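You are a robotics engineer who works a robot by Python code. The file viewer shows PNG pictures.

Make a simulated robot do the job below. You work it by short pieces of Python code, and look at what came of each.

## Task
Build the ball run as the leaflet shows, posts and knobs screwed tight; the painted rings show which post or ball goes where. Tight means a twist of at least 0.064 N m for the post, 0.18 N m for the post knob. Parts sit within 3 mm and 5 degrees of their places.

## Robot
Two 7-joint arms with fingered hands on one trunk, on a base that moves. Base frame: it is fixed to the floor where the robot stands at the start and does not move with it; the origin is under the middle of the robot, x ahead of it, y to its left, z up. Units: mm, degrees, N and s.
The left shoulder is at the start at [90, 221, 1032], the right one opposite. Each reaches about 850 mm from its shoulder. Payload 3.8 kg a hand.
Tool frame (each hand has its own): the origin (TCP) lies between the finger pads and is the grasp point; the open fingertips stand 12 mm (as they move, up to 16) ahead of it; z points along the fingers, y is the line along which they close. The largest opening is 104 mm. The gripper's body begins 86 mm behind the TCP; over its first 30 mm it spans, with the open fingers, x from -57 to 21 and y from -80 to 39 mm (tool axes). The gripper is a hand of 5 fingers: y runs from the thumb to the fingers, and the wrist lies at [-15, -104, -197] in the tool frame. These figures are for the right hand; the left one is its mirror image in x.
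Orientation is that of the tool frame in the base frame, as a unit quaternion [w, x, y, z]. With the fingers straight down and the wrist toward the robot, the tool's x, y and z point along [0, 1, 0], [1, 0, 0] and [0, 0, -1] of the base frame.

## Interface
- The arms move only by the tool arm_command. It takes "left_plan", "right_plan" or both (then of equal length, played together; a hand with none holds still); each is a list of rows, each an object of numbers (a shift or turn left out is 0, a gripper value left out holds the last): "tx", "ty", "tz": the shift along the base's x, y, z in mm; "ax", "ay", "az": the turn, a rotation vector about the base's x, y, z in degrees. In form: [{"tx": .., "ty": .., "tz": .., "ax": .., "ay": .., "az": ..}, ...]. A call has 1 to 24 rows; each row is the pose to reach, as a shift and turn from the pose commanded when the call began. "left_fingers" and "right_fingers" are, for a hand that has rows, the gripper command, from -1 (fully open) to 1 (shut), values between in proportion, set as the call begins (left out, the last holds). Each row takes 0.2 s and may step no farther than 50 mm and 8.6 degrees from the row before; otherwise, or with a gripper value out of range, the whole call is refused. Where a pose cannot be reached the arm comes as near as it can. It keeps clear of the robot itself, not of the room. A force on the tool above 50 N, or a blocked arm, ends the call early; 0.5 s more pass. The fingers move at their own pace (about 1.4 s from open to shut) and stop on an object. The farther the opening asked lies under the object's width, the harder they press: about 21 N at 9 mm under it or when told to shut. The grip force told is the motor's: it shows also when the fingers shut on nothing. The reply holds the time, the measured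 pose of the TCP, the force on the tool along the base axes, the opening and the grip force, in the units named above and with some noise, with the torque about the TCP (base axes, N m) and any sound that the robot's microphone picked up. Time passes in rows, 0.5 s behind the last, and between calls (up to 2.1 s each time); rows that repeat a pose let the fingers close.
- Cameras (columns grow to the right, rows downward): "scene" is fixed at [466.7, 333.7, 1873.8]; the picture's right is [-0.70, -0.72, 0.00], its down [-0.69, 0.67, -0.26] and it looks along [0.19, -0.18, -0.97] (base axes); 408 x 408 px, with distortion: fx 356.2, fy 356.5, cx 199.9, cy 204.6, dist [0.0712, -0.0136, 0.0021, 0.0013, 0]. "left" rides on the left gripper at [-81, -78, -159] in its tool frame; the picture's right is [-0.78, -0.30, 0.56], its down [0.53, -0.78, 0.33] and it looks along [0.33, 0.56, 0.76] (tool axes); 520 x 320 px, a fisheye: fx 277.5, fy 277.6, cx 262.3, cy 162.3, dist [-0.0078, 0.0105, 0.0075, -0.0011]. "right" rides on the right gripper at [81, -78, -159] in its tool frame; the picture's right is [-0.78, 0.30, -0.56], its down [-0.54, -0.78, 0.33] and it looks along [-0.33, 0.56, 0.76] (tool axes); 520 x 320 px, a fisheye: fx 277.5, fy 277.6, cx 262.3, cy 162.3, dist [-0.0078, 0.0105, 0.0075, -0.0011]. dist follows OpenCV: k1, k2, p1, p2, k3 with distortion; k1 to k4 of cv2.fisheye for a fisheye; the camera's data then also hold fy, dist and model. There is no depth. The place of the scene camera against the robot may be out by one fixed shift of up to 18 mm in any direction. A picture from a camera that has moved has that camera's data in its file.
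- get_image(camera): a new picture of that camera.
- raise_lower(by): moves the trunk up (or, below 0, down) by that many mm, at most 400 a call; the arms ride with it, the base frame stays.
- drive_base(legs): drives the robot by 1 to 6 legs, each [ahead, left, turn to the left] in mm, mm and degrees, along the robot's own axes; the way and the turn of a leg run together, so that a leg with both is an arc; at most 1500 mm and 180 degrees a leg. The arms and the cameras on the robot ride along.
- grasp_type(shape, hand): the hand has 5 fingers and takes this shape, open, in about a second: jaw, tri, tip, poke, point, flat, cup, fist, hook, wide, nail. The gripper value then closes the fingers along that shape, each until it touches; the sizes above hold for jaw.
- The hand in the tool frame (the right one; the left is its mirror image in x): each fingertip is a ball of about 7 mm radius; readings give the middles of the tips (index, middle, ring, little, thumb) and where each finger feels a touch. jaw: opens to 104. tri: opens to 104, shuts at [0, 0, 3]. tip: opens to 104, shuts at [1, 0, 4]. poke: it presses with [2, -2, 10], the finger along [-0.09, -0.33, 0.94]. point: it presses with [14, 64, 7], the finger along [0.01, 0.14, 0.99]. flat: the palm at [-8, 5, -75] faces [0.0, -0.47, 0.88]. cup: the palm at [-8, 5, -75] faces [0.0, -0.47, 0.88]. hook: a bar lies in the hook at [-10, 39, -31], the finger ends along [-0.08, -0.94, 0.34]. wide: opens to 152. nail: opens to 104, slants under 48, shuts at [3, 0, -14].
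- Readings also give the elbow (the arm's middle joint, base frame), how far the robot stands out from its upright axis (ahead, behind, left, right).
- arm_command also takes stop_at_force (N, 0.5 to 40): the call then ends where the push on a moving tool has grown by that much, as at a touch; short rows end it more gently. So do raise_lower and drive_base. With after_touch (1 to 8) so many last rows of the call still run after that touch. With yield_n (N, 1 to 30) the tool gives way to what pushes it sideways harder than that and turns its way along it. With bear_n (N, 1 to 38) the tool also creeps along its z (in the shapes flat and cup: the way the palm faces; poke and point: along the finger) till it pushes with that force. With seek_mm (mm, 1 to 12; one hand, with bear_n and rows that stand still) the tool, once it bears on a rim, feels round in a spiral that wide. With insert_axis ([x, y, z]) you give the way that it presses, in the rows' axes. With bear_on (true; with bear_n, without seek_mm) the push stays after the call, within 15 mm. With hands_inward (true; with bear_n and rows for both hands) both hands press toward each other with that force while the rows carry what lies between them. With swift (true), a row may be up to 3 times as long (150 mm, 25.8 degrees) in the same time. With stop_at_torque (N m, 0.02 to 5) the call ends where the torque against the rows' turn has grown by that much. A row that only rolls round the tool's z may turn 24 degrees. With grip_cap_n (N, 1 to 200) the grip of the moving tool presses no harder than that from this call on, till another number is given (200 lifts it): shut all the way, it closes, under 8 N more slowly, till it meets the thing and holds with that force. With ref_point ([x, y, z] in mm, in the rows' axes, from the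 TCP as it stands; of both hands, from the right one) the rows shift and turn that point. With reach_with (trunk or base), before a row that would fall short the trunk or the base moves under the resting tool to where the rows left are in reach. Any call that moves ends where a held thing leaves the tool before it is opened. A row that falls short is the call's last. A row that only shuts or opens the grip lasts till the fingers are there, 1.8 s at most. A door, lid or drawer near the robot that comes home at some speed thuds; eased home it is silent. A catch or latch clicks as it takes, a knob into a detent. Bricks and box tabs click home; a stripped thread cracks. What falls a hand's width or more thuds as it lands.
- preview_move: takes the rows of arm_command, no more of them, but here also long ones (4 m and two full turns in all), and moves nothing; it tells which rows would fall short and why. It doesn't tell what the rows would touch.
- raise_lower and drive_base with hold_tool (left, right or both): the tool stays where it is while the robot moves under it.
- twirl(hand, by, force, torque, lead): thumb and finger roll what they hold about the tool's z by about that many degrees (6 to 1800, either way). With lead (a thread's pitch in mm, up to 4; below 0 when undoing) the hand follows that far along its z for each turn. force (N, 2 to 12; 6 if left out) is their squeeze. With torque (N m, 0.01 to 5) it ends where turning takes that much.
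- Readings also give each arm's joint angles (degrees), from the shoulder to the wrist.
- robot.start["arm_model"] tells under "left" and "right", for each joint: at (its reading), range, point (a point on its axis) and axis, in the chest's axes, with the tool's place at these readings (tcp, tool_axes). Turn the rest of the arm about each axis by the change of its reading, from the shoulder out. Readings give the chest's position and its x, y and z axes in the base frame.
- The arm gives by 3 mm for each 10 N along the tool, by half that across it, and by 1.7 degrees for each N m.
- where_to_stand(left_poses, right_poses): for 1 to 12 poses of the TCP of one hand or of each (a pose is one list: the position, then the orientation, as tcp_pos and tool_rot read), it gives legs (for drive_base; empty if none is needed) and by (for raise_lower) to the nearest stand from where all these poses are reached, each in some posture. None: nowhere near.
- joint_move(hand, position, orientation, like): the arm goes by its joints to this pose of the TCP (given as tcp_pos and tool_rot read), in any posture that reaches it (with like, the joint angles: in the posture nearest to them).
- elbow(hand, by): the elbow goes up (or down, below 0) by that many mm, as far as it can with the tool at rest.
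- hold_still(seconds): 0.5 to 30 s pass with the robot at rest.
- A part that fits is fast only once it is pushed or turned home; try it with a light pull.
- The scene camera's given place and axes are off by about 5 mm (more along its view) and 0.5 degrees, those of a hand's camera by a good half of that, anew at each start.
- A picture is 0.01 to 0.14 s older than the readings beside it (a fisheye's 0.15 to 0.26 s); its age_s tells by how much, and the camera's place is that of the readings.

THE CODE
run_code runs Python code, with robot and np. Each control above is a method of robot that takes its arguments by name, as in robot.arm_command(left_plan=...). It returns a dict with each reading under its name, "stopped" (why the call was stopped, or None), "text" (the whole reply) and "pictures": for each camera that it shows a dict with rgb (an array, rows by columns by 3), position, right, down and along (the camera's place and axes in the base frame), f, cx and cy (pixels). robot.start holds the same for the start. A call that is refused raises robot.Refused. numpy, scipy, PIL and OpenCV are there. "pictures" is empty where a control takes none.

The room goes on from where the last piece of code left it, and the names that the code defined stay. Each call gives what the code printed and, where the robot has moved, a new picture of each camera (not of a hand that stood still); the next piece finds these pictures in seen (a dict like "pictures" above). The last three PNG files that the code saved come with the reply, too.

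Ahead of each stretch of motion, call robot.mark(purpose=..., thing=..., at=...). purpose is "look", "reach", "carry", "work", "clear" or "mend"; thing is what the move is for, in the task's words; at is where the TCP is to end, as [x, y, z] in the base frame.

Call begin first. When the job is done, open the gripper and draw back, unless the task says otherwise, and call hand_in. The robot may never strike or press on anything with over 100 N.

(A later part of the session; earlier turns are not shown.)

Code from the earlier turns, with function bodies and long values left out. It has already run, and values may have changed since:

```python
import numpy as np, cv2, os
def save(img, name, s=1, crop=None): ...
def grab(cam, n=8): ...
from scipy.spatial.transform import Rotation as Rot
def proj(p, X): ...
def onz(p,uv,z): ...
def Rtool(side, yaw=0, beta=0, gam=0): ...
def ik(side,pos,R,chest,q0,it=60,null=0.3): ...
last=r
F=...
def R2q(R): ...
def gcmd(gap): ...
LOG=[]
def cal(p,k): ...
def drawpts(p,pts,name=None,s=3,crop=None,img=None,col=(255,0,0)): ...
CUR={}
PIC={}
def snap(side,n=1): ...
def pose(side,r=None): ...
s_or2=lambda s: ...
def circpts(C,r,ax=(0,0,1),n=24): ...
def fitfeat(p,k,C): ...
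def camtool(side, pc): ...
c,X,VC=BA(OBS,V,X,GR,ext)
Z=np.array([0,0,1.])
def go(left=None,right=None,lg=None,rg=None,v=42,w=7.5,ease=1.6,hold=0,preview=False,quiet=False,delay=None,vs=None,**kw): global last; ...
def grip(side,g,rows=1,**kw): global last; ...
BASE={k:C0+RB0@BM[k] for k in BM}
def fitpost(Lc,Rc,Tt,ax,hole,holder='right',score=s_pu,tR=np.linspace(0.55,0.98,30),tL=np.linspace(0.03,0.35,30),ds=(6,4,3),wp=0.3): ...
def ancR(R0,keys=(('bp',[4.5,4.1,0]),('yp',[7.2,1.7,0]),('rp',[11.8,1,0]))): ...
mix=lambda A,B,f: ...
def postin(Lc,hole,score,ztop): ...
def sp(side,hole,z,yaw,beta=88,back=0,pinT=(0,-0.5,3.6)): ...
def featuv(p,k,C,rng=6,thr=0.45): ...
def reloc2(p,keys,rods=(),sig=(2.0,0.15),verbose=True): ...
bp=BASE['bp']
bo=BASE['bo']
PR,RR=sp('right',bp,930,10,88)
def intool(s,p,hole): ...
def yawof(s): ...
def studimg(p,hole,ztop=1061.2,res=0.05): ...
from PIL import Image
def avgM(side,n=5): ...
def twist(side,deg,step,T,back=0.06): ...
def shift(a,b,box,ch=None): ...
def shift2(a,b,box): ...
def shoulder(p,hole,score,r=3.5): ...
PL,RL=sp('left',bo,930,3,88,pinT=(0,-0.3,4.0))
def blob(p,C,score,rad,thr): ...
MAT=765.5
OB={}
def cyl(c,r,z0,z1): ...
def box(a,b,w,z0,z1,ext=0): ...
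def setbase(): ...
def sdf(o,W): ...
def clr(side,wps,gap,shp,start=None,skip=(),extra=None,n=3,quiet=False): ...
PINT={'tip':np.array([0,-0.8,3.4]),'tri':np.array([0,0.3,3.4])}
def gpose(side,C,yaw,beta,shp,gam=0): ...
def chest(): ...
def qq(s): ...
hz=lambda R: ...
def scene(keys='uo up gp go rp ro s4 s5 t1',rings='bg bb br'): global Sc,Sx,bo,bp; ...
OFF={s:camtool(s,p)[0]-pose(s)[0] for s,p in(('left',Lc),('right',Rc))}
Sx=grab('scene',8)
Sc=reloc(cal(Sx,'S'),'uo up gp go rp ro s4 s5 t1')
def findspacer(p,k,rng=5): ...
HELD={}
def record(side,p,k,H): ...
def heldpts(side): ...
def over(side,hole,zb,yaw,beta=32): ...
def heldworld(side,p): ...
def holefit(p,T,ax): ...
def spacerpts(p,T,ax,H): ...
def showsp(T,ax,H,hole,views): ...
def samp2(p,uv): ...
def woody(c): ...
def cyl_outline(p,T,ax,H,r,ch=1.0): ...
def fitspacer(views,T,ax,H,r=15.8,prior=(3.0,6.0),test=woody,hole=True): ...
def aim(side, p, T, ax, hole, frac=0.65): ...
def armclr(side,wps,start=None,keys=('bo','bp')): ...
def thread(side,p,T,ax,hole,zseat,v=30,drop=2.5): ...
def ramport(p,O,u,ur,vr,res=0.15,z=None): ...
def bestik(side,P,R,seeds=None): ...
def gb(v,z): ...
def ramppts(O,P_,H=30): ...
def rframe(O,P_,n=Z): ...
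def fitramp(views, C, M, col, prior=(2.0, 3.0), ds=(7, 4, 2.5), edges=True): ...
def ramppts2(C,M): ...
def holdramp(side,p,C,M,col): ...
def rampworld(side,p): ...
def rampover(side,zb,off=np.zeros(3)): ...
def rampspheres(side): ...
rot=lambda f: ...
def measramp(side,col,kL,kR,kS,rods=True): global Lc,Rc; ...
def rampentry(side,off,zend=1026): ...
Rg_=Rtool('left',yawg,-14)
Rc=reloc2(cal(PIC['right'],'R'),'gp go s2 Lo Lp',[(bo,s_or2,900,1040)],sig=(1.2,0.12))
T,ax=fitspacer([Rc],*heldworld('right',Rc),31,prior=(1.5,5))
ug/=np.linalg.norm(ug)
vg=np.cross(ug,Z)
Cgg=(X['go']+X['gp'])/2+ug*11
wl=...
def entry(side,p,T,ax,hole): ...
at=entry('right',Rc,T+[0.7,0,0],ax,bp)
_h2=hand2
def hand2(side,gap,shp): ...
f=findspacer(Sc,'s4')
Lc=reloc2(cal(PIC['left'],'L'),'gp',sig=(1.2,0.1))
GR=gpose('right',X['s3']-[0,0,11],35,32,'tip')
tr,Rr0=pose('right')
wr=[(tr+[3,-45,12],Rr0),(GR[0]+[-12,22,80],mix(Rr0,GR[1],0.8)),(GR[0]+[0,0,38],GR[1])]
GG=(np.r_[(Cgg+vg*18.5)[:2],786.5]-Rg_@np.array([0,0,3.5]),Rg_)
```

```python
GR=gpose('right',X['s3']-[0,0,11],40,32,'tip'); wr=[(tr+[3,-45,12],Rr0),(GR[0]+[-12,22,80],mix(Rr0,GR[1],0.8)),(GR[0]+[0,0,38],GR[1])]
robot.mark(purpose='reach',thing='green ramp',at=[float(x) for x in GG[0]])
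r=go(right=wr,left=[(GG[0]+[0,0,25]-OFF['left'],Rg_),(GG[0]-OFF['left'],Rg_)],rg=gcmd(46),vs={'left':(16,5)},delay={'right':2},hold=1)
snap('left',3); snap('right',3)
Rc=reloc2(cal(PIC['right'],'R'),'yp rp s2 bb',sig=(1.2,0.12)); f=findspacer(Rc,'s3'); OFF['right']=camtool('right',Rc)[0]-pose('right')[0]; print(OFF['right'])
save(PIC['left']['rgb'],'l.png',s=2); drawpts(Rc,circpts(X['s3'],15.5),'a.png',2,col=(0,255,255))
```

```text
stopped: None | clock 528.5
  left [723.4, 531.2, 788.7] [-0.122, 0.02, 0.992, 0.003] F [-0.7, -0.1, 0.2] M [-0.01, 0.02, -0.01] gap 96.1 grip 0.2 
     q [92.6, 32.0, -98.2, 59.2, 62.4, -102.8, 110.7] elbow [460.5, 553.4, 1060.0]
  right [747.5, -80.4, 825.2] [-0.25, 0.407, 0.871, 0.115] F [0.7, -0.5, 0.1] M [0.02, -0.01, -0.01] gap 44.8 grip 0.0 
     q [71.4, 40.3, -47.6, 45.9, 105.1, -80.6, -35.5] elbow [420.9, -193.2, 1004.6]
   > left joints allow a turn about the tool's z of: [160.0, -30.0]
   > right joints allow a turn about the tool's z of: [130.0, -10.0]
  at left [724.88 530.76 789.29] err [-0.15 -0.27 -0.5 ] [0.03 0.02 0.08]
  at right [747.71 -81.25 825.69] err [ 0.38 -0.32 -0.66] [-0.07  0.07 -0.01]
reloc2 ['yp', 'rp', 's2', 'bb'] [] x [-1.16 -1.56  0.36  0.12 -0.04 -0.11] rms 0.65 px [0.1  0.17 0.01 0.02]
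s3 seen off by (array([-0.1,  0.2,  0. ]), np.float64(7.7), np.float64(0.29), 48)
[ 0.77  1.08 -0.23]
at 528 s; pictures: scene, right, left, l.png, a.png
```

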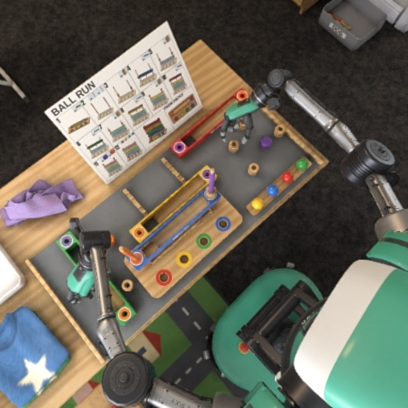

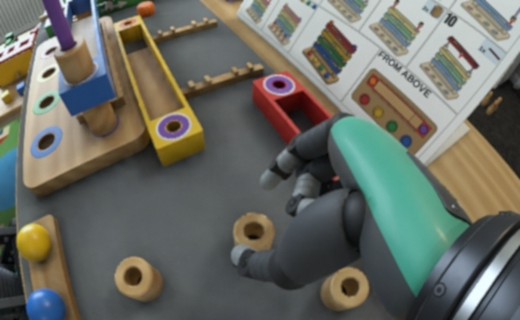

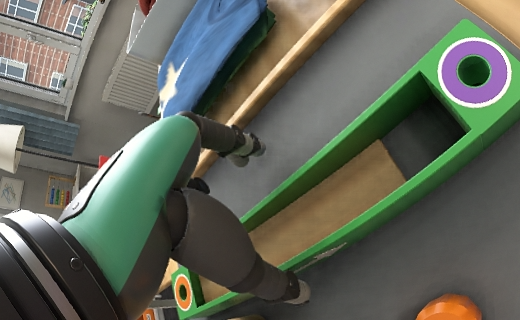

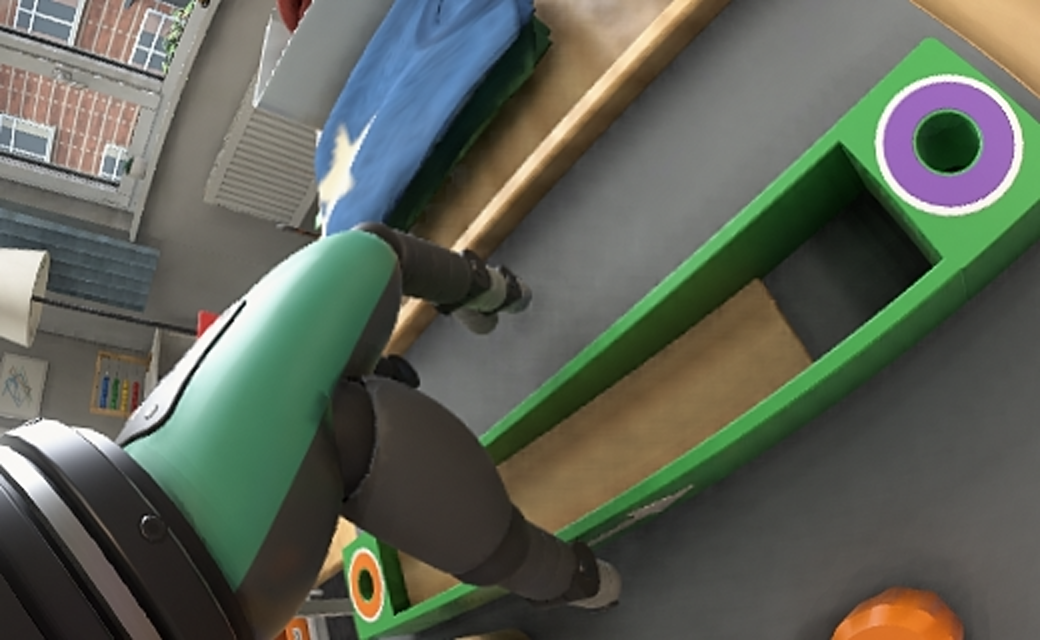

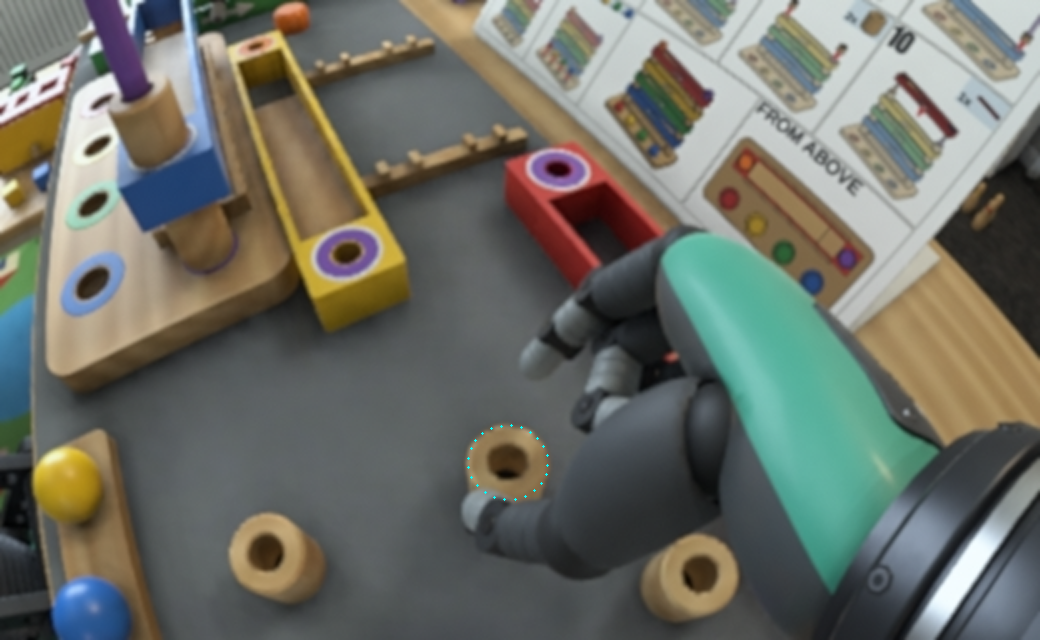

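```python
r=go(right=[(GR[0]-OFF['right'],GR[1])],left=[pose('left')],lg=1.0,vs={'right':(12,5)},hold=2)
r=grip('right',1.0,rows=2)
snap('left',3); snap('right',3); scene('rp ro s5 t3 s2',rings=None)
Rc=reloc2(cal(PIC['right'],'R'),'yp rp s2 bb',sig=(1.2,0.12)); record('right',Rc,'s3',31.0)
Lc=cal(PIC['left'],'L'); C,M=fitramp([Lc,Sc],*rframe(X['go']+vg*18.5,X['gp']+vg*18.5),'green',prior=(4,3),ds=(9,5,3)); holdramp('left',Lc,C,M,'green')
drawpts(Lc,ramppts2(C,M),'a.png',2,col=(0,255,255))
```

```text
stopped: None | clock 530.3
  left [723.4, 531.5, 788.8] [-0.122, 0.02, 0.992, 0.003] F [0.6, -0.5, -0.3] M [-0.06, -0.04, 0.03] gap 80.4 grip 0.1 
     q [92.6, 32.0, -98.2, 59.2, 62.4, -102.8, 110.7] elbow [460.5, 553.4, 1060.0]
  right [747.8, -81.1, 790.2] [-0.25, 0.407, 0.871, 0.115] F [0.0, -0.3, 0.8] M [-0.03, -0.02, 0.01] gap 44.8 grip 0.0 
     q [69.5, 37.7, -47.2, 41.1, 104.6, -79.1, -40.0] elbow [422.8, -182.9, 991.4]
   > left_mean force: [-0.26, 0.04, -0.09]
   > right_mean force: [-0.33, -0.09, -0.4]
   > left joints allow a turn about the tool's z of: [160.0, -30.0]
   > right joints allow a turn about the tool's z of: [130.0, -10.0]
  at left [724.78 530.74 789.1 ] err [-0.1  -0.02 -0.19] [0.02 0.01 0.04]
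  at right [746.84 -81.27 789.44] err [0.28 0.73 0.85] [-0.07  0.04 -0.01]
stopped: None | clock 533.3
  right [747.8, -81.2, 790.1] [-0.25, 0.407, 0.871, 0.116] F [0.9, -0.3, 0.0] M [0.0, -0.01, 0.0] gap 23.3 grip 8.1 
     q [69.5, 37.7, -47.2, 41.1, 104.6, -79.1, -40.0] elbow [422.8, -182.9, 991.4]
   > left_mean force: [0.35, -0.31, 0.61]
   > left_touch: [-, [9.6, 10.8, 4.0], -, -, [-0.1, -38.6, 3.6]]
   > right_mean force: [0.16, -0.11, -0.04]
   > right_touch: [[0.2, 13.0, 3.1], -, -, -, [1.1, -16.6, 2.5]]
   > right joints allow a turn about the tool's z of: [130.0, -10.0]
   tips [[0.1, 17.6, 4.2], [-9.0, -3.7, -55.1], [-23.8, -6.0, -62.6], [-36.0, -6.2, -68.2], [0.5, -22.4, 3.2]]
reloc2 ['yp', 'rp', 's2', 'bb'] [] x [ 1.35  0.91  1.62 -0.01 -0.01  0.01] rms 0.61 px [0.1  0.13 0.05 0.14]
right s3 top in tool [ 5.96 -1.43 -5.53] moved [-0.05  0.09  0.  ] 7.71 0.11
ramp O [597.41 538.71 799.54] P [876.82 521.66 793.23] pitch 1.29 roll -2.01 [('f', 'r', -140, 14)] rms 1.62
in tool [-9.38  0.65 -9.7 ] [177.77 -12.77   1.13]
at 533 s; pictures: scene, right, left, a.png
```

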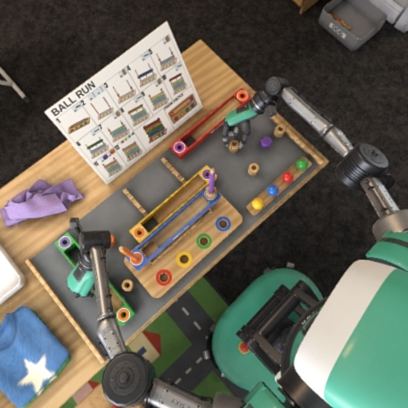

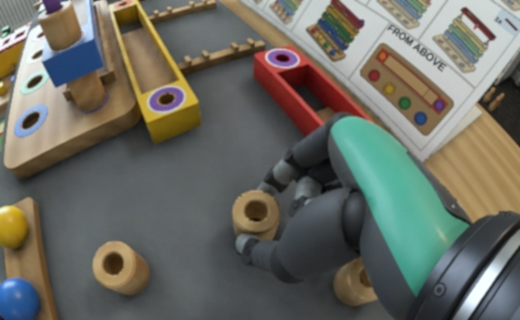

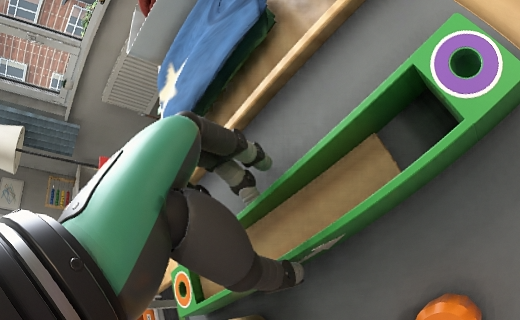

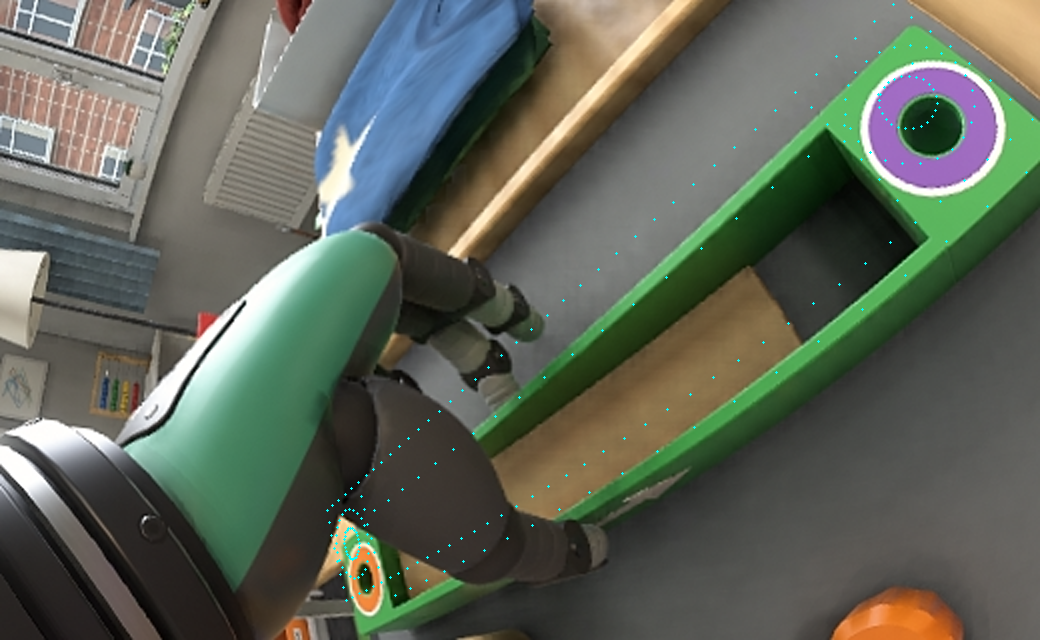

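```python
print(last['left_finger_gap'],last['left_grip_force'],last['left_fingertips'],last['left_touch'])
print(LOG[-2]['left_fingertips'])
C,M=fitramp([Lc,Sc],*rframe(X['go']+vg*4,X['gp']+vg*6),'green',prior=(4,3),ds=(9,5,3)); holdramp('left',Lc,C,M,'green')
```

```text
66.8 15.6 [[-7.7, 43.0, 7.5], [8.4, 14.7, 4.5], [25.2, -5.7, -65.6], [37.0, -6.1, -70.3], [-0.5, -43.5, 3.8]] [None, [9.6, 10.8, 4.0], None, None, [-0.1, -38.6, 3.6]]
[[-9.6, 55.2, 4.5], [9.4, 32.7, 4.4], [25.0, -6.7, -55.0], [35.8, -8.3, -61.0], [-0.6, -51.8, 3.5]]
ramp O [595.4  520.17 795.65] P [875.27 511.46 795.41] pitch 0.05 roll 0.82 [('f', 'r', 140, 40), ('f', 'r', -140, 40), ('f', 'e', -25, 36), ('f', 'e', 20, 31), ('r', 'r', 140, 40), ('r', 'r', -140, 40)] rms 0.87
in tool [ -8.44 -13.79  -8.6 ] [-178.97  -14.01   -0.63]
at 533 s; pictures: none, as the robot has not moved
```

```python
t,R=pose('left'); d=R@np.array([0,HELD['left']['C'][1]+0.3,0])+ug*2.0
robot.mark(purpose='mend',thing='green ramp',at=[float(x) for x in t+d])
r=go(left=[(t+d,R)],lg=gcmd(64),v=6,hold=2,quiet=True); print(r['left_force'],r['left_fingertips'],r.get('left_touch'),r['left_elbow'])
r=grip('left',1.0,rows=2)
snap('left',3); scene('rp ro s5 t3 s2',rings=None); Lc=cal(PIC['left'],'L')
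C,M=fitramp([Lc,Sc],C,M,'green',prior=(4,3),ds=(7,4,3)); holdramp('left',Lc,C,M,'green')
```

```text
[0.4, 0.4, 1.4] [[-9.1, 50.3, 4.3], [7.8, 15.0, 4.7], [24.2, -5.5, -63.5], [36.1, -6.4, -67.5], [-0.5, -45.7, 3.0]] [None, [7.6, 8.9, 4.9], None, None, [0.3, -40.3, 2.0]] [464.5, 548.8, 1061.8]
stopped: None | clock 535.9
  left [722.1, 516.8, 788.4] [-0.122, 0.022, 0.992, 0.003] F [-0.5, -0.5, 0.3] M [0.02, -0.01, -0.07] gap 58.8 grip 14.7 
     q [93.5, 31.1, -99.8, 60.3, 64.1, -103.1, 112.5] elbow [464.5, 548.8, 1061.8]
   > left_mean force: [-0.33, -0.31, -0.03]
   > left_touch: [-, [7.6, 11.7, 4.8], -, -, [0.5, -39.5, 3.5]]
   > right_mean force: [-0.32, -0.16, 0.07]
   > right_touch: [[-0.8, 13.5, 3.9], -, -, -, [-0.2, -17.3, 3.1]]
   > left joints allow a turn about the tool's z of: [170.0, -30.0]
   tips [[-7.7, 41.2, 5.9], [7.8, 15.0, 4.7], [24.4, -4.1, -65.0], [37.3, -6.0, -70.1], [-0.5, -44.2, 3.0]]
ramp O [596.72 515.18 797.1 ] P [876.68 511.92 793.35] pitch 0.77 roll -4.38 [('f', 'r', 140, 9), ('f', 'r', -140, 13)] rms 1.58
in tool [-10.83  -3.78 -11.34] [176.1  -13.25  -1.94]
at 536 s; pictures: scene, left
```

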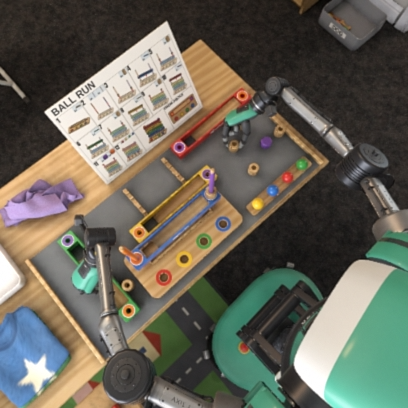

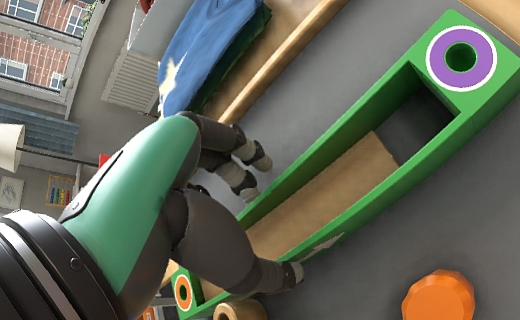

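```python
import inspect
for k,v in X.items(): print(k,np.round(v,1),end='; ')
print()
for k,v in OB.items(): print(k,[np.round(a,1).tolist() if not isinstance(a,str) else a for a in (v if isinstance(v,(list,tuple)) else v.values())])
print(CUR['left'][0],CUR['right'][0]); print(last['text'])
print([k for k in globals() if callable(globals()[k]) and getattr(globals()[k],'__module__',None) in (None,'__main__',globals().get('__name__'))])
pS=grab('scene',6); pL=snap('left',4); pR=snap('right',4)
import cv2
Image.fromarray(cv2.resize(pS['rgb'].astype(np.uint8),None,fx=2.6,fy=2.6,interpolation=cv2.INTER_CUBIC)).save('a.png')
Image.fromarray(cv2.resize(pL['rgb'].astype(np.uint8),None,fx=2.4,fy=2.4,interpolation=cv2.INTER_CUBIC)).save('b.png')
Image.fromarray(cv2.resize(pR['rgb'].astype(np.uint8),None,fx=2.4,fy=2.4,interpolation=cv2.INTER_CUBIC)).save('c.png')
```

```text
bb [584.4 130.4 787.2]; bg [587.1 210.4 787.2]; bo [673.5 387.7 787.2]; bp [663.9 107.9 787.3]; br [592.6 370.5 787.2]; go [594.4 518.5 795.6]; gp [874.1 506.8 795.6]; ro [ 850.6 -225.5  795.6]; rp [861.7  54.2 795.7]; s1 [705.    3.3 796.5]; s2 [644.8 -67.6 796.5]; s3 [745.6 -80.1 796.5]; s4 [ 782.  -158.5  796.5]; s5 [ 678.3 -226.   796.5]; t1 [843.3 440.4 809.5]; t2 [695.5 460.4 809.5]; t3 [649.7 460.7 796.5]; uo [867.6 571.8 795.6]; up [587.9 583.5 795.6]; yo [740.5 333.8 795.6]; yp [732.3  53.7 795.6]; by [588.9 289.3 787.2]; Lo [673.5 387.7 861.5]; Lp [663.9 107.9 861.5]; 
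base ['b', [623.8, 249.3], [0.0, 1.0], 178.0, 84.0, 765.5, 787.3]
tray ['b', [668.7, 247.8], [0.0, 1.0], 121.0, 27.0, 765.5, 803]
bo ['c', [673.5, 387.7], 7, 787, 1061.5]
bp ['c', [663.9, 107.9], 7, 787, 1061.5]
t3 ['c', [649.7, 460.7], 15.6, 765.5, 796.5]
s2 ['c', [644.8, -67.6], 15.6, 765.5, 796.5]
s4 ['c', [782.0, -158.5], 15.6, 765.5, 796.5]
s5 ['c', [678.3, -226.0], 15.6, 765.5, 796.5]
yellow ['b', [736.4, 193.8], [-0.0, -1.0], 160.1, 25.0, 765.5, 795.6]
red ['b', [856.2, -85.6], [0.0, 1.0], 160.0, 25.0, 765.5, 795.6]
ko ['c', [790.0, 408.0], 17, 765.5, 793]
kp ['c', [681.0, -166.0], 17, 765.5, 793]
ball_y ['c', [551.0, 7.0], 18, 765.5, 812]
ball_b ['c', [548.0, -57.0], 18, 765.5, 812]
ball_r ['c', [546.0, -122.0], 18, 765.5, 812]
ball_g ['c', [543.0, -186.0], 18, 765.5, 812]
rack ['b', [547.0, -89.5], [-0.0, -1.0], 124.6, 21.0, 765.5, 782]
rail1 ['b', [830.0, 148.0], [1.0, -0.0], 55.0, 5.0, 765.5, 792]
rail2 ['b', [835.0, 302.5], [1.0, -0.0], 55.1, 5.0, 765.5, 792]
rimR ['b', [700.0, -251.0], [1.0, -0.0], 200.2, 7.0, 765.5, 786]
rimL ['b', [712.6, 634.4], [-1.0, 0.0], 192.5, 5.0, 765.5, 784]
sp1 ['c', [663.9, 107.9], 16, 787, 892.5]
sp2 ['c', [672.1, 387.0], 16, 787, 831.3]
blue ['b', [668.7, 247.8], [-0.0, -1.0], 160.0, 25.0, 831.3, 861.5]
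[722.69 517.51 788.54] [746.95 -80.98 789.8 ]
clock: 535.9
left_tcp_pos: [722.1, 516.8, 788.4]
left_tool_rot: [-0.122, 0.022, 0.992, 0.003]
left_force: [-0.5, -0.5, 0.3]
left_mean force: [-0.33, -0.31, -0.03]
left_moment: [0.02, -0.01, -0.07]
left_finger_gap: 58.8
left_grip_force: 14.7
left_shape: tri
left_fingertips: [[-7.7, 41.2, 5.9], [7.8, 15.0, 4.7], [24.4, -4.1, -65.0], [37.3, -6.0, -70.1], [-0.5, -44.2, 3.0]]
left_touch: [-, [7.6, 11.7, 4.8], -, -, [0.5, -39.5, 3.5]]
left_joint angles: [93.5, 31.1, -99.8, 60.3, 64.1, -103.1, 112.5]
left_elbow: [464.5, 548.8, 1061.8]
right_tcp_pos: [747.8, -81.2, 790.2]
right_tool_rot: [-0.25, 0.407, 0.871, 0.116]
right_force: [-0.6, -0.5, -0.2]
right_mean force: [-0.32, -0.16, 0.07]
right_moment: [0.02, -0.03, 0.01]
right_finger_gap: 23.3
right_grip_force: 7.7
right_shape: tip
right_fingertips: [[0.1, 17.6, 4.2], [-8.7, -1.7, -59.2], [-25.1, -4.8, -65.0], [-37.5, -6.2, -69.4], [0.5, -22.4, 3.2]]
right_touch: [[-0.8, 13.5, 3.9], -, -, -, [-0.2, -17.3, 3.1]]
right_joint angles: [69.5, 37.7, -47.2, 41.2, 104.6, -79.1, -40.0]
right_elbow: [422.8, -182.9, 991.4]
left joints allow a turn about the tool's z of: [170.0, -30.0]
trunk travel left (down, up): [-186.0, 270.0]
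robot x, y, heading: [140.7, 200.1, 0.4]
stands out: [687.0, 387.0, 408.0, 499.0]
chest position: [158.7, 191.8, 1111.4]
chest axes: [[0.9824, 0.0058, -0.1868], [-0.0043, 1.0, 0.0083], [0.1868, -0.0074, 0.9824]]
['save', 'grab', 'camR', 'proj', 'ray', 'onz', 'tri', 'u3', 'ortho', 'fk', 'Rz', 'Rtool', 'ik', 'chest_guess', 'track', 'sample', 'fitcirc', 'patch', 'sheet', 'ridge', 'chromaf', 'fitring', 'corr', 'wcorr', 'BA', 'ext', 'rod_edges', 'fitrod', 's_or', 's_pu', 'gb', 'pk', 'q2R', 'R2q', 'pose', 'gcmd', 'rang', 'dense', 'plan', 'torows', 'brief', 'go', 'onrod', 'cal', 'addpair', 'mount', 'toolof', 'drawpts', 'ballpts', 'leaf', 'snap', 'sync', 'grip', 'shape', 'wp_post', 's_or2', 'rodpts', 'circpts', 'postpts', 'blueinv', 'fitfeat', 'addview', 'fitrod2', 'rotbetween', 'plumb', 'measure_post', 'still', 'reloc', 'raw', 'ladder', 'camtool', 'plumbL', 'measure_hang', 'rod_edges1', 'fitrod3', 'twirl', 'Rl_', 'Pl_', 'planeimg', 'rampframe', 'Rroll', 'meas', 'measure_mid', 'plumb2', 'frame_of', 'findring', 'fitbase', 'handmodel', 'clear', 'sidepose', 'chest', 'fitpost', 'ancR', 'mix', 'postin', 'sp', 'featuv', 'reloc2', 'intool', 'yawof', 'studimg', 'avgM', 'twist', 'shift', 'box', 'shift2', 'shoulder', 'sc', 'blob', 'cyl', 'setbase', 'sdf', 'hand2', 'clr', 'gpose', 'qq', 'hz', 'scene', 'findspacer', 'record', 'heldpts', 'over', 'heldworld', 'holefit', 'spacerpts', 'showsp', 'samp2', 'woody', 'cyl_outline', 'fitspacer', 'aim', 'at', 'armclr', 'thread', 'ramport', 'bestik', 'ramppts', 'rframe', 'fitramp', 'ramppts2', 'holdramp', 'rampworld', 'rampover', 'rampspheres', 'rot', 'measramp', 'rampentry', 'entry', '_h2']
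at 536 s; pictures: a.png, b.png, c.png
```

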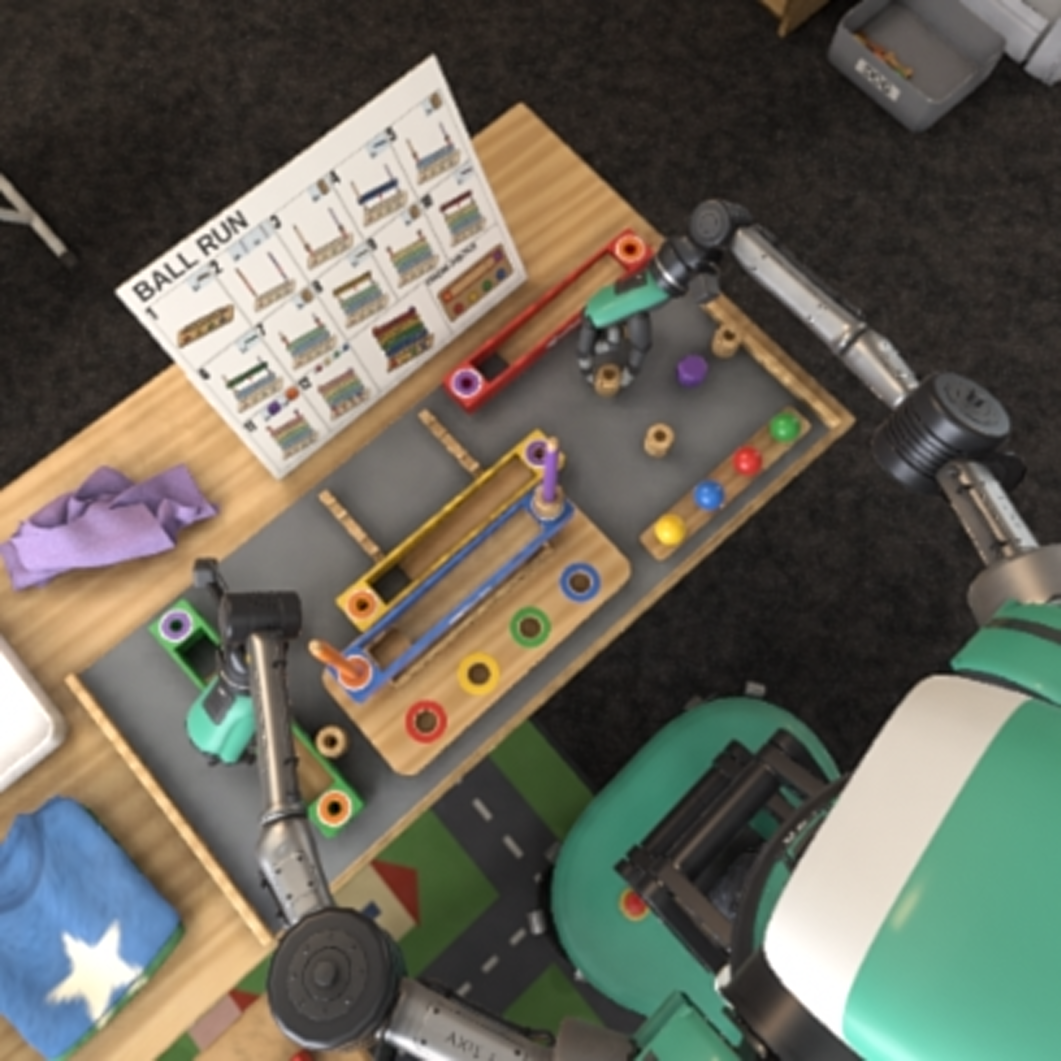

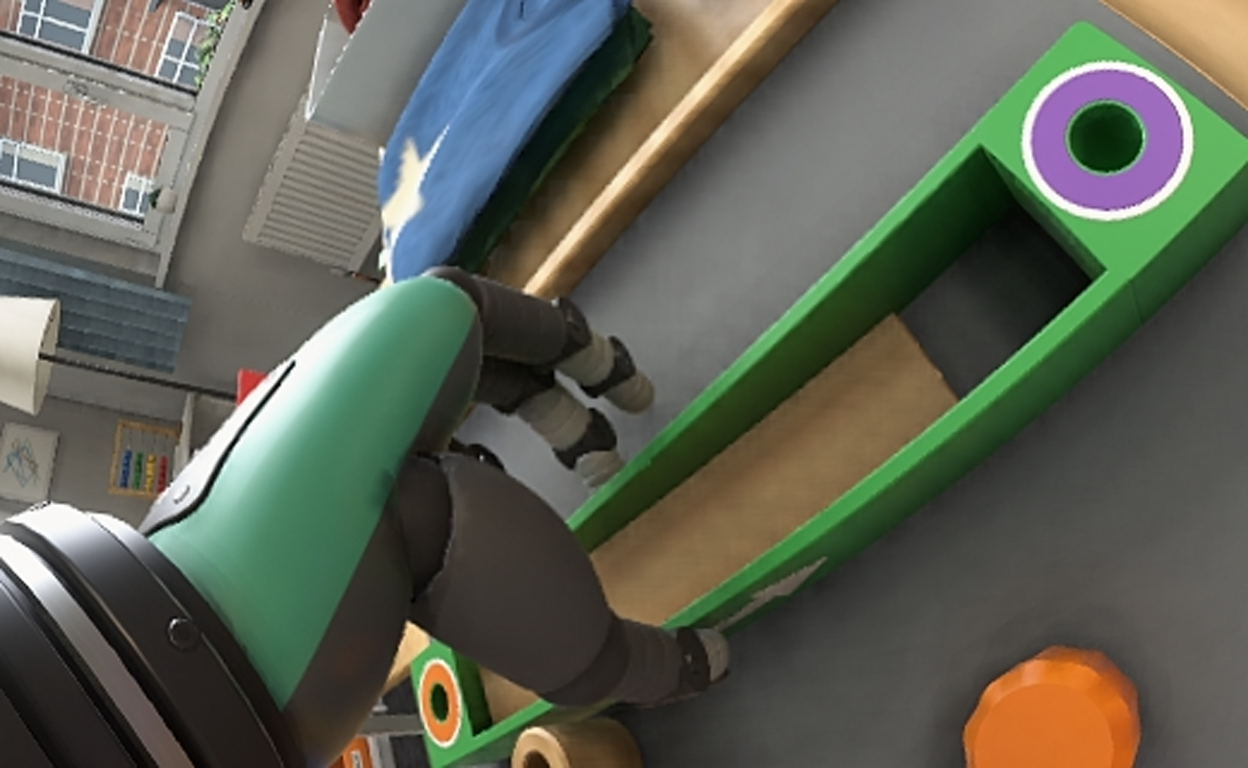

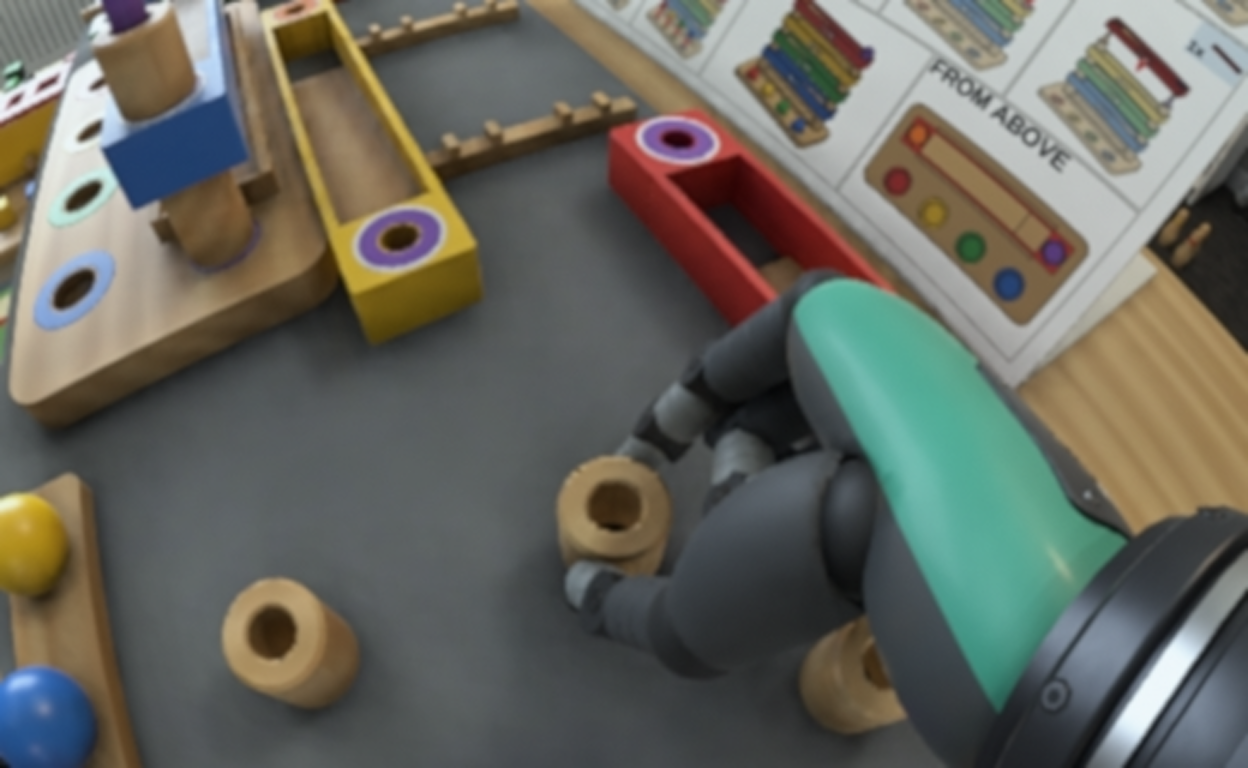

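```python
Sc=scene('rp ro s5 s2 yo',rings='bg bb br')
print(BASE['bo'],BASE['bp'])
Lc=cal(PIC['left'],'L')
O0=onz(Sc,np.array([334,808])/2.6-0.5,795.6); P0=onz(Sc,np.array([176,626])/2.6-0.5,795.6); print(O0,P0,np.linalg.norm(O0-P0))
P1=onz(Lc,np.array([1107,138])/2.4-0.5,795.6); O1=onz(Lc,np.array([440,703])/2.4-0.5,795.6); print(O1,P1,np.linalg.norm(O1-P1))
C,M=fitramp([Lc,Sc],*rframe((O0+O1)/2,(P0+P1)/2),'green',prior=(3,2))
f=findspacer(Sc,'t3')
t,R=camtool('left',Lc); print('tool',t,'ramp in tool',R.T@(C-t)); print(PINT)
im=np.array(Image.fromarray(Lc['rgb']).resize((1300,800),Image.BICUBIC))
for u in (proj(Lc,np.vstack([ramppts2(C,M)]))+0.5)*2.5: cv2.circle(im,(int(u[0]),int(u[1])),1,(0,255,255),-1)
Image.fromarray(im).save('a.png')
```

```text
bg [-0.53 -0.75] 0.18 48
   bb [-0.45 -0.86] 0.1 48
   br [-1.06 -0.82] 0.19 48
base moved [-0.71 -0.6   0.15] rms 0.03 bo [672.46 387.08 787.24] bp [663.59 107.27 787.26] yaw -1.81
[672.46 387.08 787.24] [663.59 107.27 787.26]
[592.42 503.87 795.6 ] [871.32 503.24 795.6 ] 278.9051607254222
[598.14 503.91 795.6 ] [873.07 501.25 795.6 ] 274.94118387854934
ramp O [593.64 504.69 793.56] P [873.63 502.69 793.78] pitch -0.05 roll 1.22 [('f', 'r', 140, 38), ('f', 'r', -140, 40), ('f', 'e', -25, 36), ('f', 'e', 20, 31), ('r', 'r', 140, 25), ('r', 'r', -140, 29)] rms 0.88
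t3 seen off by (array([-0.9,  0.4,  0. ]), np.float64(7.2), np.float64(0.14), 48)
tool [723.62 517.92 786.85] ramp in tool [ -8.67 -13.76  -9.2 ]
{'tip': array([ 0. , -0.8,  3.4]), 'tri': array([0. , 0.3, 3.4])}
at 536 s; pictures: a.png
```

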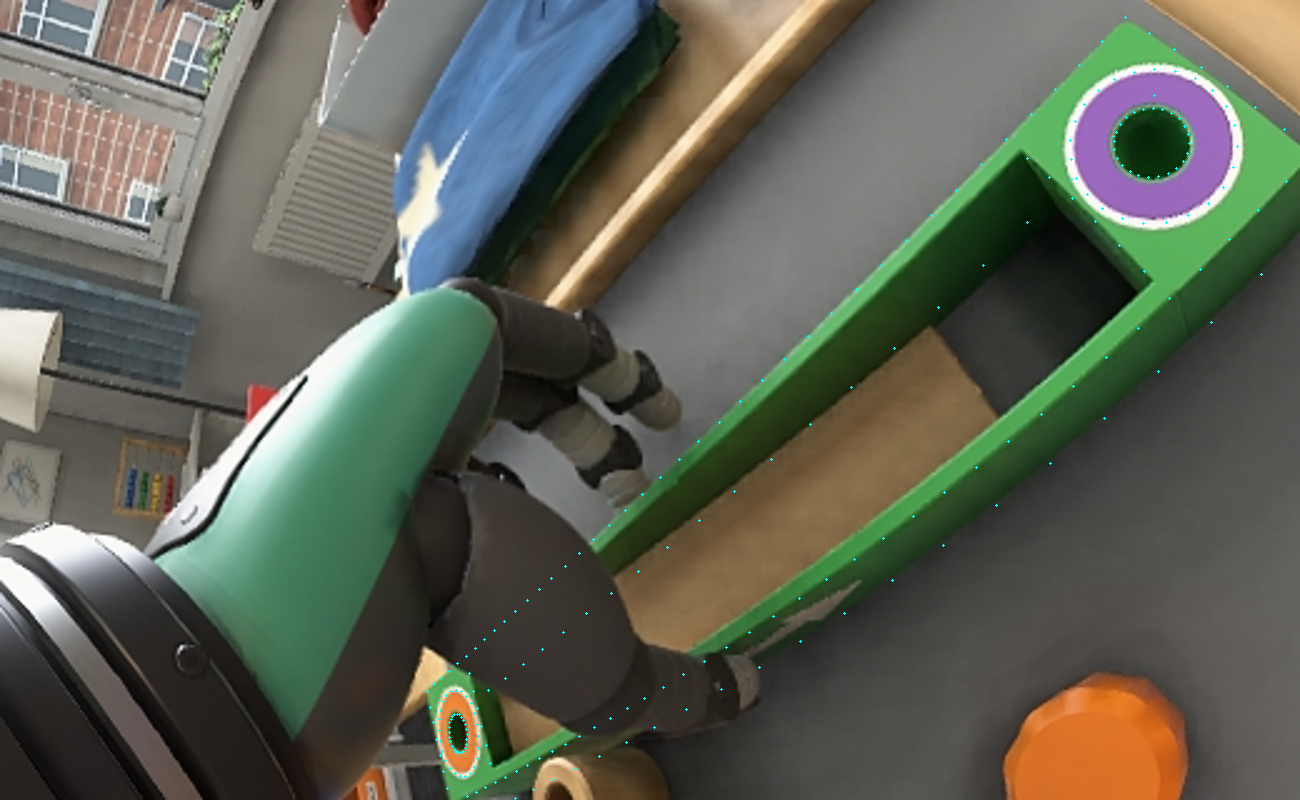

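```python
Cg,Mg=rframe(np.r_[(C+140*M[:,0])[:2],795.6],np.r_[(C-140*M[:,0])[:2],795.6])
offL=t-pose('left')[0]; print(offL)
def forearm(side,P,R,el=None):
    q,e,m,el=ik(side,P,R,chest(),qq(side),it=30,null=0.05); w=P+R@np.array([-15 if side=='right' else 15,-104,-197.]); W=w+(el-w)*np.linspace(0,1,60)[:,None]
    d=sdf(OB['bo'],W); return d.min().round(1),W[d.argmin()].round(),w.round(),el.round(),round(m),q.round()
print('now',forearm('left',*pose('left')))
for be,ga in ((-14,0),(-14,-4),(-14,4),(-18,0),(-10,0)):
    R=Rtool('left',89.6,be,ga); P=Cg+11*Mg[:,0]-[0,0,9]-R@PINT['tri']
    print(be,ga,P.round(1),forearm('left',P,R))
print(np.degrees(Rot.from_matrix(Rtool('left',89.6,-14,0)@camtool('left',Lc)[1].T).as_rotvec()))
Image.fromarray(cv2.resize(Sx['rgb'][200:380,50:200].astype(np.uint8),None,fx=6,fy=6,interpolation=cv2.INTER_CUBIC)).save('a.png')
```

```text
[ 0.93  0.4  -1.69]
now (np.float64(47.4), array([ 692.,  438., 1001.]), array([752., 412., 983.]), array([ 460.,  538., 1070.]), 12, array([  94.,   31., -101.,   59.,   65., -103.,  112.]))
-14 0 [723.5 503.5 789.9] (np.float64(37.7), array([ 692.,  427., 1003.]), array([756., 399., 985.]), array([ 465.,  527., 1069.]), 11, array([  94.,   28., -101.,   57.,   66., -104.,  114.]))
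-14 -4 [723.5 503.7 789.9] (np.float64(49.6), array([ 692.,  440., 1008.]), array([758., 413., 991.]), array([ 462.,  534., 1069.]), 12, array([  94.,   30.,  -99.,   57.,   68., -103.,  113.]))
-14 4 [723.4 503.2 789.9] (np.float64(26.2), array([686., 417., 999.]), array([754., 386., 977.]), array([ 467.,  520., 1068.]), 10, array([  94.,   27., -102.,   57.,   64., -105.,  115.]))
-18 0 [723.7 503.5 789.8] (np.float64(38.0), array([ 689.,  429., 1005.]), array([770., 399., 982.]), array([ 471.,  509., 1066.]), 10, array([  93.,   24., -101.,   50.,   67., -105.,  109.]))
-10 0 [723.2 503.5 789.9] (np.float64(35.3), array([ 694.,  424., 1001.]), array([742., 399., 987.]), array([ 458.,  542., 1071.]), 12, array([  94.,   32., -100.,   64.,   65., -103.,  119.]))
[-0.01 -0.03  2.15]
at 536 s; pictures: a.png
```

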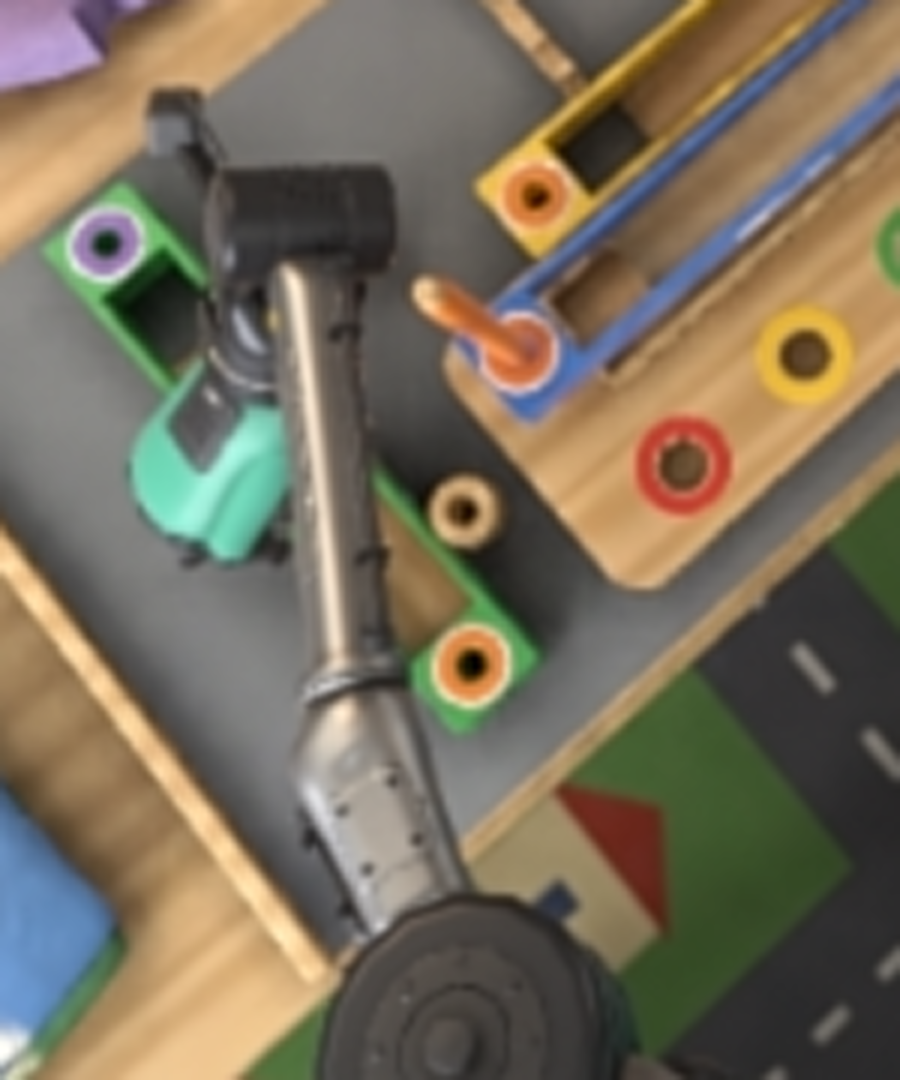

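```python
Rg_=Rtool('left',89.6,-14,-2); Pg=Cg+11*Mg[:,0]-[0,0,10]-Rg_@PINT['tri']-offL*[1,1,0.5]
print(Pg)
robot.mark(purpose='mend',thing='green ramp',at=Pg.round().tolist())
r=go(left=[(Pg,Rg_)],lg=gcmd(90),v=6,w=2,delay={'left':3},hold=1,grip_cap_n=15)
print(r['left_fingertips'],r['left_touch'])
snap('left',3); Lc=cal(PIC['left'],'L'); scene('rp ro s5 s2 yo',rings=None)
C,M=fitramp([Lc,Sc],Cg,Mg,'green',prior=(3,2)); t,R=camtool('left',Lc); print('ramp in tool',R.T@(C-t),np.degrees(Rot.from_matrix(R.T@M).as_euler('xyz')))
```

```text
[722.53 503.18 789.75]
stopped: None | clock 538.6
  left [720.9, 503.7, 791.5] [-0.121, 0.004, 0.993, -0.017] F [-0.8, 0.7, 0.2] M [0.01, 0.0, -0.02] gap 89.8 grip 0.2 
     q [93.1, 30.2, -98.1, 59.4, 65.8, -104.1, 114.2] elbow [467.3, 542.3, 1062.4]
   > right_touch: [[0.1, 13.6, 4.2], -, -, -, [1.9, -17.5, 2.5]]
   > left joints allow a turn about the tool's z of: [170.0, -30.0]
  at left [722.16 503.65 790.21] err [-0.37  0.47  0.46] [-0.01 -0.06 -0.15]
Traceback (most recent call last):
  File "code183", line 5, in <module>
    print(r['left_fingertips'],r['left_touch'])
                               ~^^^^^^^^^^^^^^
KeyError: 'left_touch'
at 539 s; pictures: scene, left
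```

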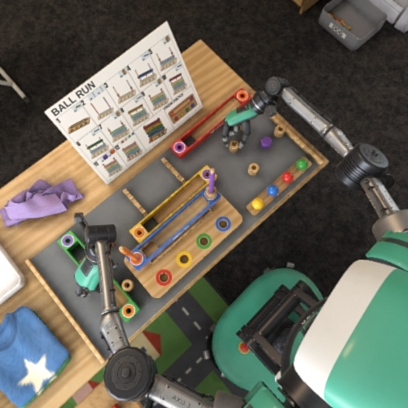

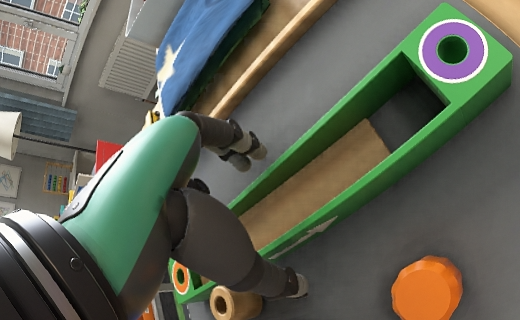

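```python
print(r['left_fingertips'])
snap('left',3); Lc=cal(PIC['left'],'L'); scene('rp ro s5 s2 yo',rings=None)
C,M=fitramp([Lc,Sc],Cg,Mg,'green',prior=(3,2)); t,R=camtool('left',Lc); print('ramp in tool',R.T@(C-t),np.degrees(Rot.from_matrix(R.T@M).as_euler('xyz')))
```

```text
[[-8.9, 52.6, 4.0], [8.5, 51.9, 4.7], [25.2, -6.8, -56.1], [37.3, -8.0, -62.2], [-0.3, -52.6, 2.7]]
ramp O [593.09 503.36 795.77] P [873.08 501.82 796.97] pitch -0.24 roll 1.26 [('f', 'r', 140, 30), ('f', 'r', -140, 40), ('f', 'e', -25, 34), ('f', 'e', 20, 30), ('r', 'r', 140, 32), ('r', 'r', -140, 18)] rms 0.9
ramp in tool [-8.99 -2.04 -8.52] [179.32 -14.13   0.03]
at 539 s; pictures: none, as the robot has not moved
```

```python
P_,R_=pose('left'); P2=P_+[0,-1.8,-0.8]
robot.mark(purpose='reach',thing='green ramp',at=P2.round().tolist())
r=go(left=[(P2,Rg_)],lg=gcmd(60),v=6,w=2,hold=1,quiet=True); print(r['left_fingertips'],r.get('left_touch'))
r=grip('left',1.0,rows=2); print(r.get('left_touch'))
```

```text
[[-7.5, 39.1, 4.2], [9.5, 38.7, 4.7], [25.2, -6.8, -56.1], [36.4, -7.4, -62.1], [0.2, -37.7, 3.1]] None
stopped: None | clock 541.2
  left [721.7, 501.6, 789.1] [-0.121, 0.004, 0.993, -0.017] F [-1.3, 0.3, 0.3] M [0.01, -0.03, 0.03] gap 45.2 grip 14.6 
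     q [92.9, 29.9, -98.1, 59.2, 65.7, -104.0, 114.3] elbow [469.6, 543.9, 1060.6]
   > left_mean force: [-0.11, 0.08, 0.04]
   > left_touch: [[-8.6, 26.3, 4.1], [8.7, 26.7, 3.7], -, -, [0.1, -24.5, 2.2]]
   > right_mean force: [0.13, -0.1, -0.21]
   > right_touch: [[0.4, 12.8, 4.5], -, -, -, [0.9, -16.4, 1.9]]
   > left joints allow a turn about the tool's z of: [170.0, -30.0]
   tips [[-8.9, 31.1, 3.6], [9.1, 31.3, 4.3], [24.4, -6.3, -61.5], [35.2, -6.6, -66.0], [0.5, -29.0, 2.4]]
[[-8.6, 26.3, 4.1], [8.7, 26.7, 3.7], None, None, [0.1, -24.5, 2.2]]
at 541 s; pictures: scene, left
```

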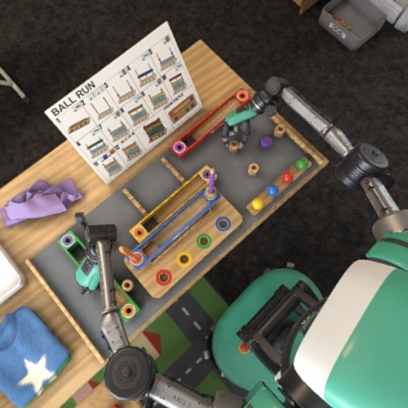

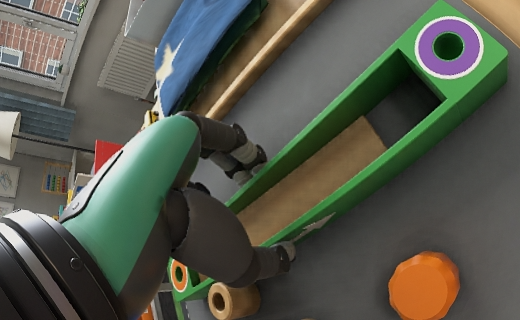

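```python
snap('left',3); Lc=cal(PIC['left'],'L'); scene('rp ro s5 s2 yo',rings=None)
C,M=fitramp([Lc,Sc],Cg,Mg,'green',prior=(3,1)); holdramp('left',Lc,C,M,'green')
OB['t3']=cyl(X['t3'],15.6,765.5,796.5)
PL,RL=pose('left'); Rend=rampover('left',1000)[1]; print(yawof(Rend) if True else 0)
wL=[(PL+[0,6,25],RL),(PL+[12,45,80],RL),(np.array([745,610,930.]),mix(RL,Rend,0.35)),(np.array([735,650,1040.]),Rend)]
clr('left',wL,50,'tri',extra=rampspheres('left'),n=5); armclr('left',wL)
PR,RR=pose('right')
for yaw in (30,40,50):
    Po,Ro=over('right',bo,1070,yaw)
    wR=[(PR+[0,0,45],RR),(np.array([755,-10,960.]),mix(RR,Ro,.3)),(np.array([740,130,1090.]),mix(RR,Ro,.6)),(Po+[15,-70,12],Ro),(Po,Ro)]
    print('yaw',yaw); clr('right',wR,30,'tip',extra=heldpts('right'),n=4); armclr('right',wR)
    dn=[over('right',bo,864,yaw)]
    clr('right',dn,30,'tip',start=(Po,Ro),n=4); armclr('right',dn,start=(Po,Ro))
    Pd,Rd=dn[0]; clr('right',[(Pd-42*hz(Rd)+[0,0,15],Rd)],46,'tip',start=dn[0],n=4); print(forearm('right',Pd,Rd))
print(onz(Sc,np.array([20,280.]),800))
```

```text
ramp O [593.04 503.74 794.85] P [873.04 502.94 795.76] pitch -0.19 roll 1.77 [('f', 'r', 140, 26), ('f', 'r', -140, 40), ('f', 'e', -25, 34), ('f', 'e', 20, 29), ('r', 'r', 140, 37), ('r', 'r', -140, 31)] rms 0.87
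in tool [-8.43  0.29 -9.34] [179.88 -14.09  -0.08]
Traceback (most recent call last):
  File "code186", line 4, in <module>
    PL,RL=pose('left'); Rend=rampover('left',1000)[1]; print(yawof(Rend) if True else 0)
                                                             ~~~~~^^^^^^
  File "code118", line 4, in yawof
    R=pose(s)[1]; return np.degrees(np.arctan2(R[1,1],R[0,1]))
      ~~~~^^^
  File "code22", line 13, in pose
    if r is None: return CUR[side]
                         ~~~^^^^^^
TypeError: unhashable type: 'numpy.ndarray'
at 541 s; pictures: none, as the robot has not moved
```

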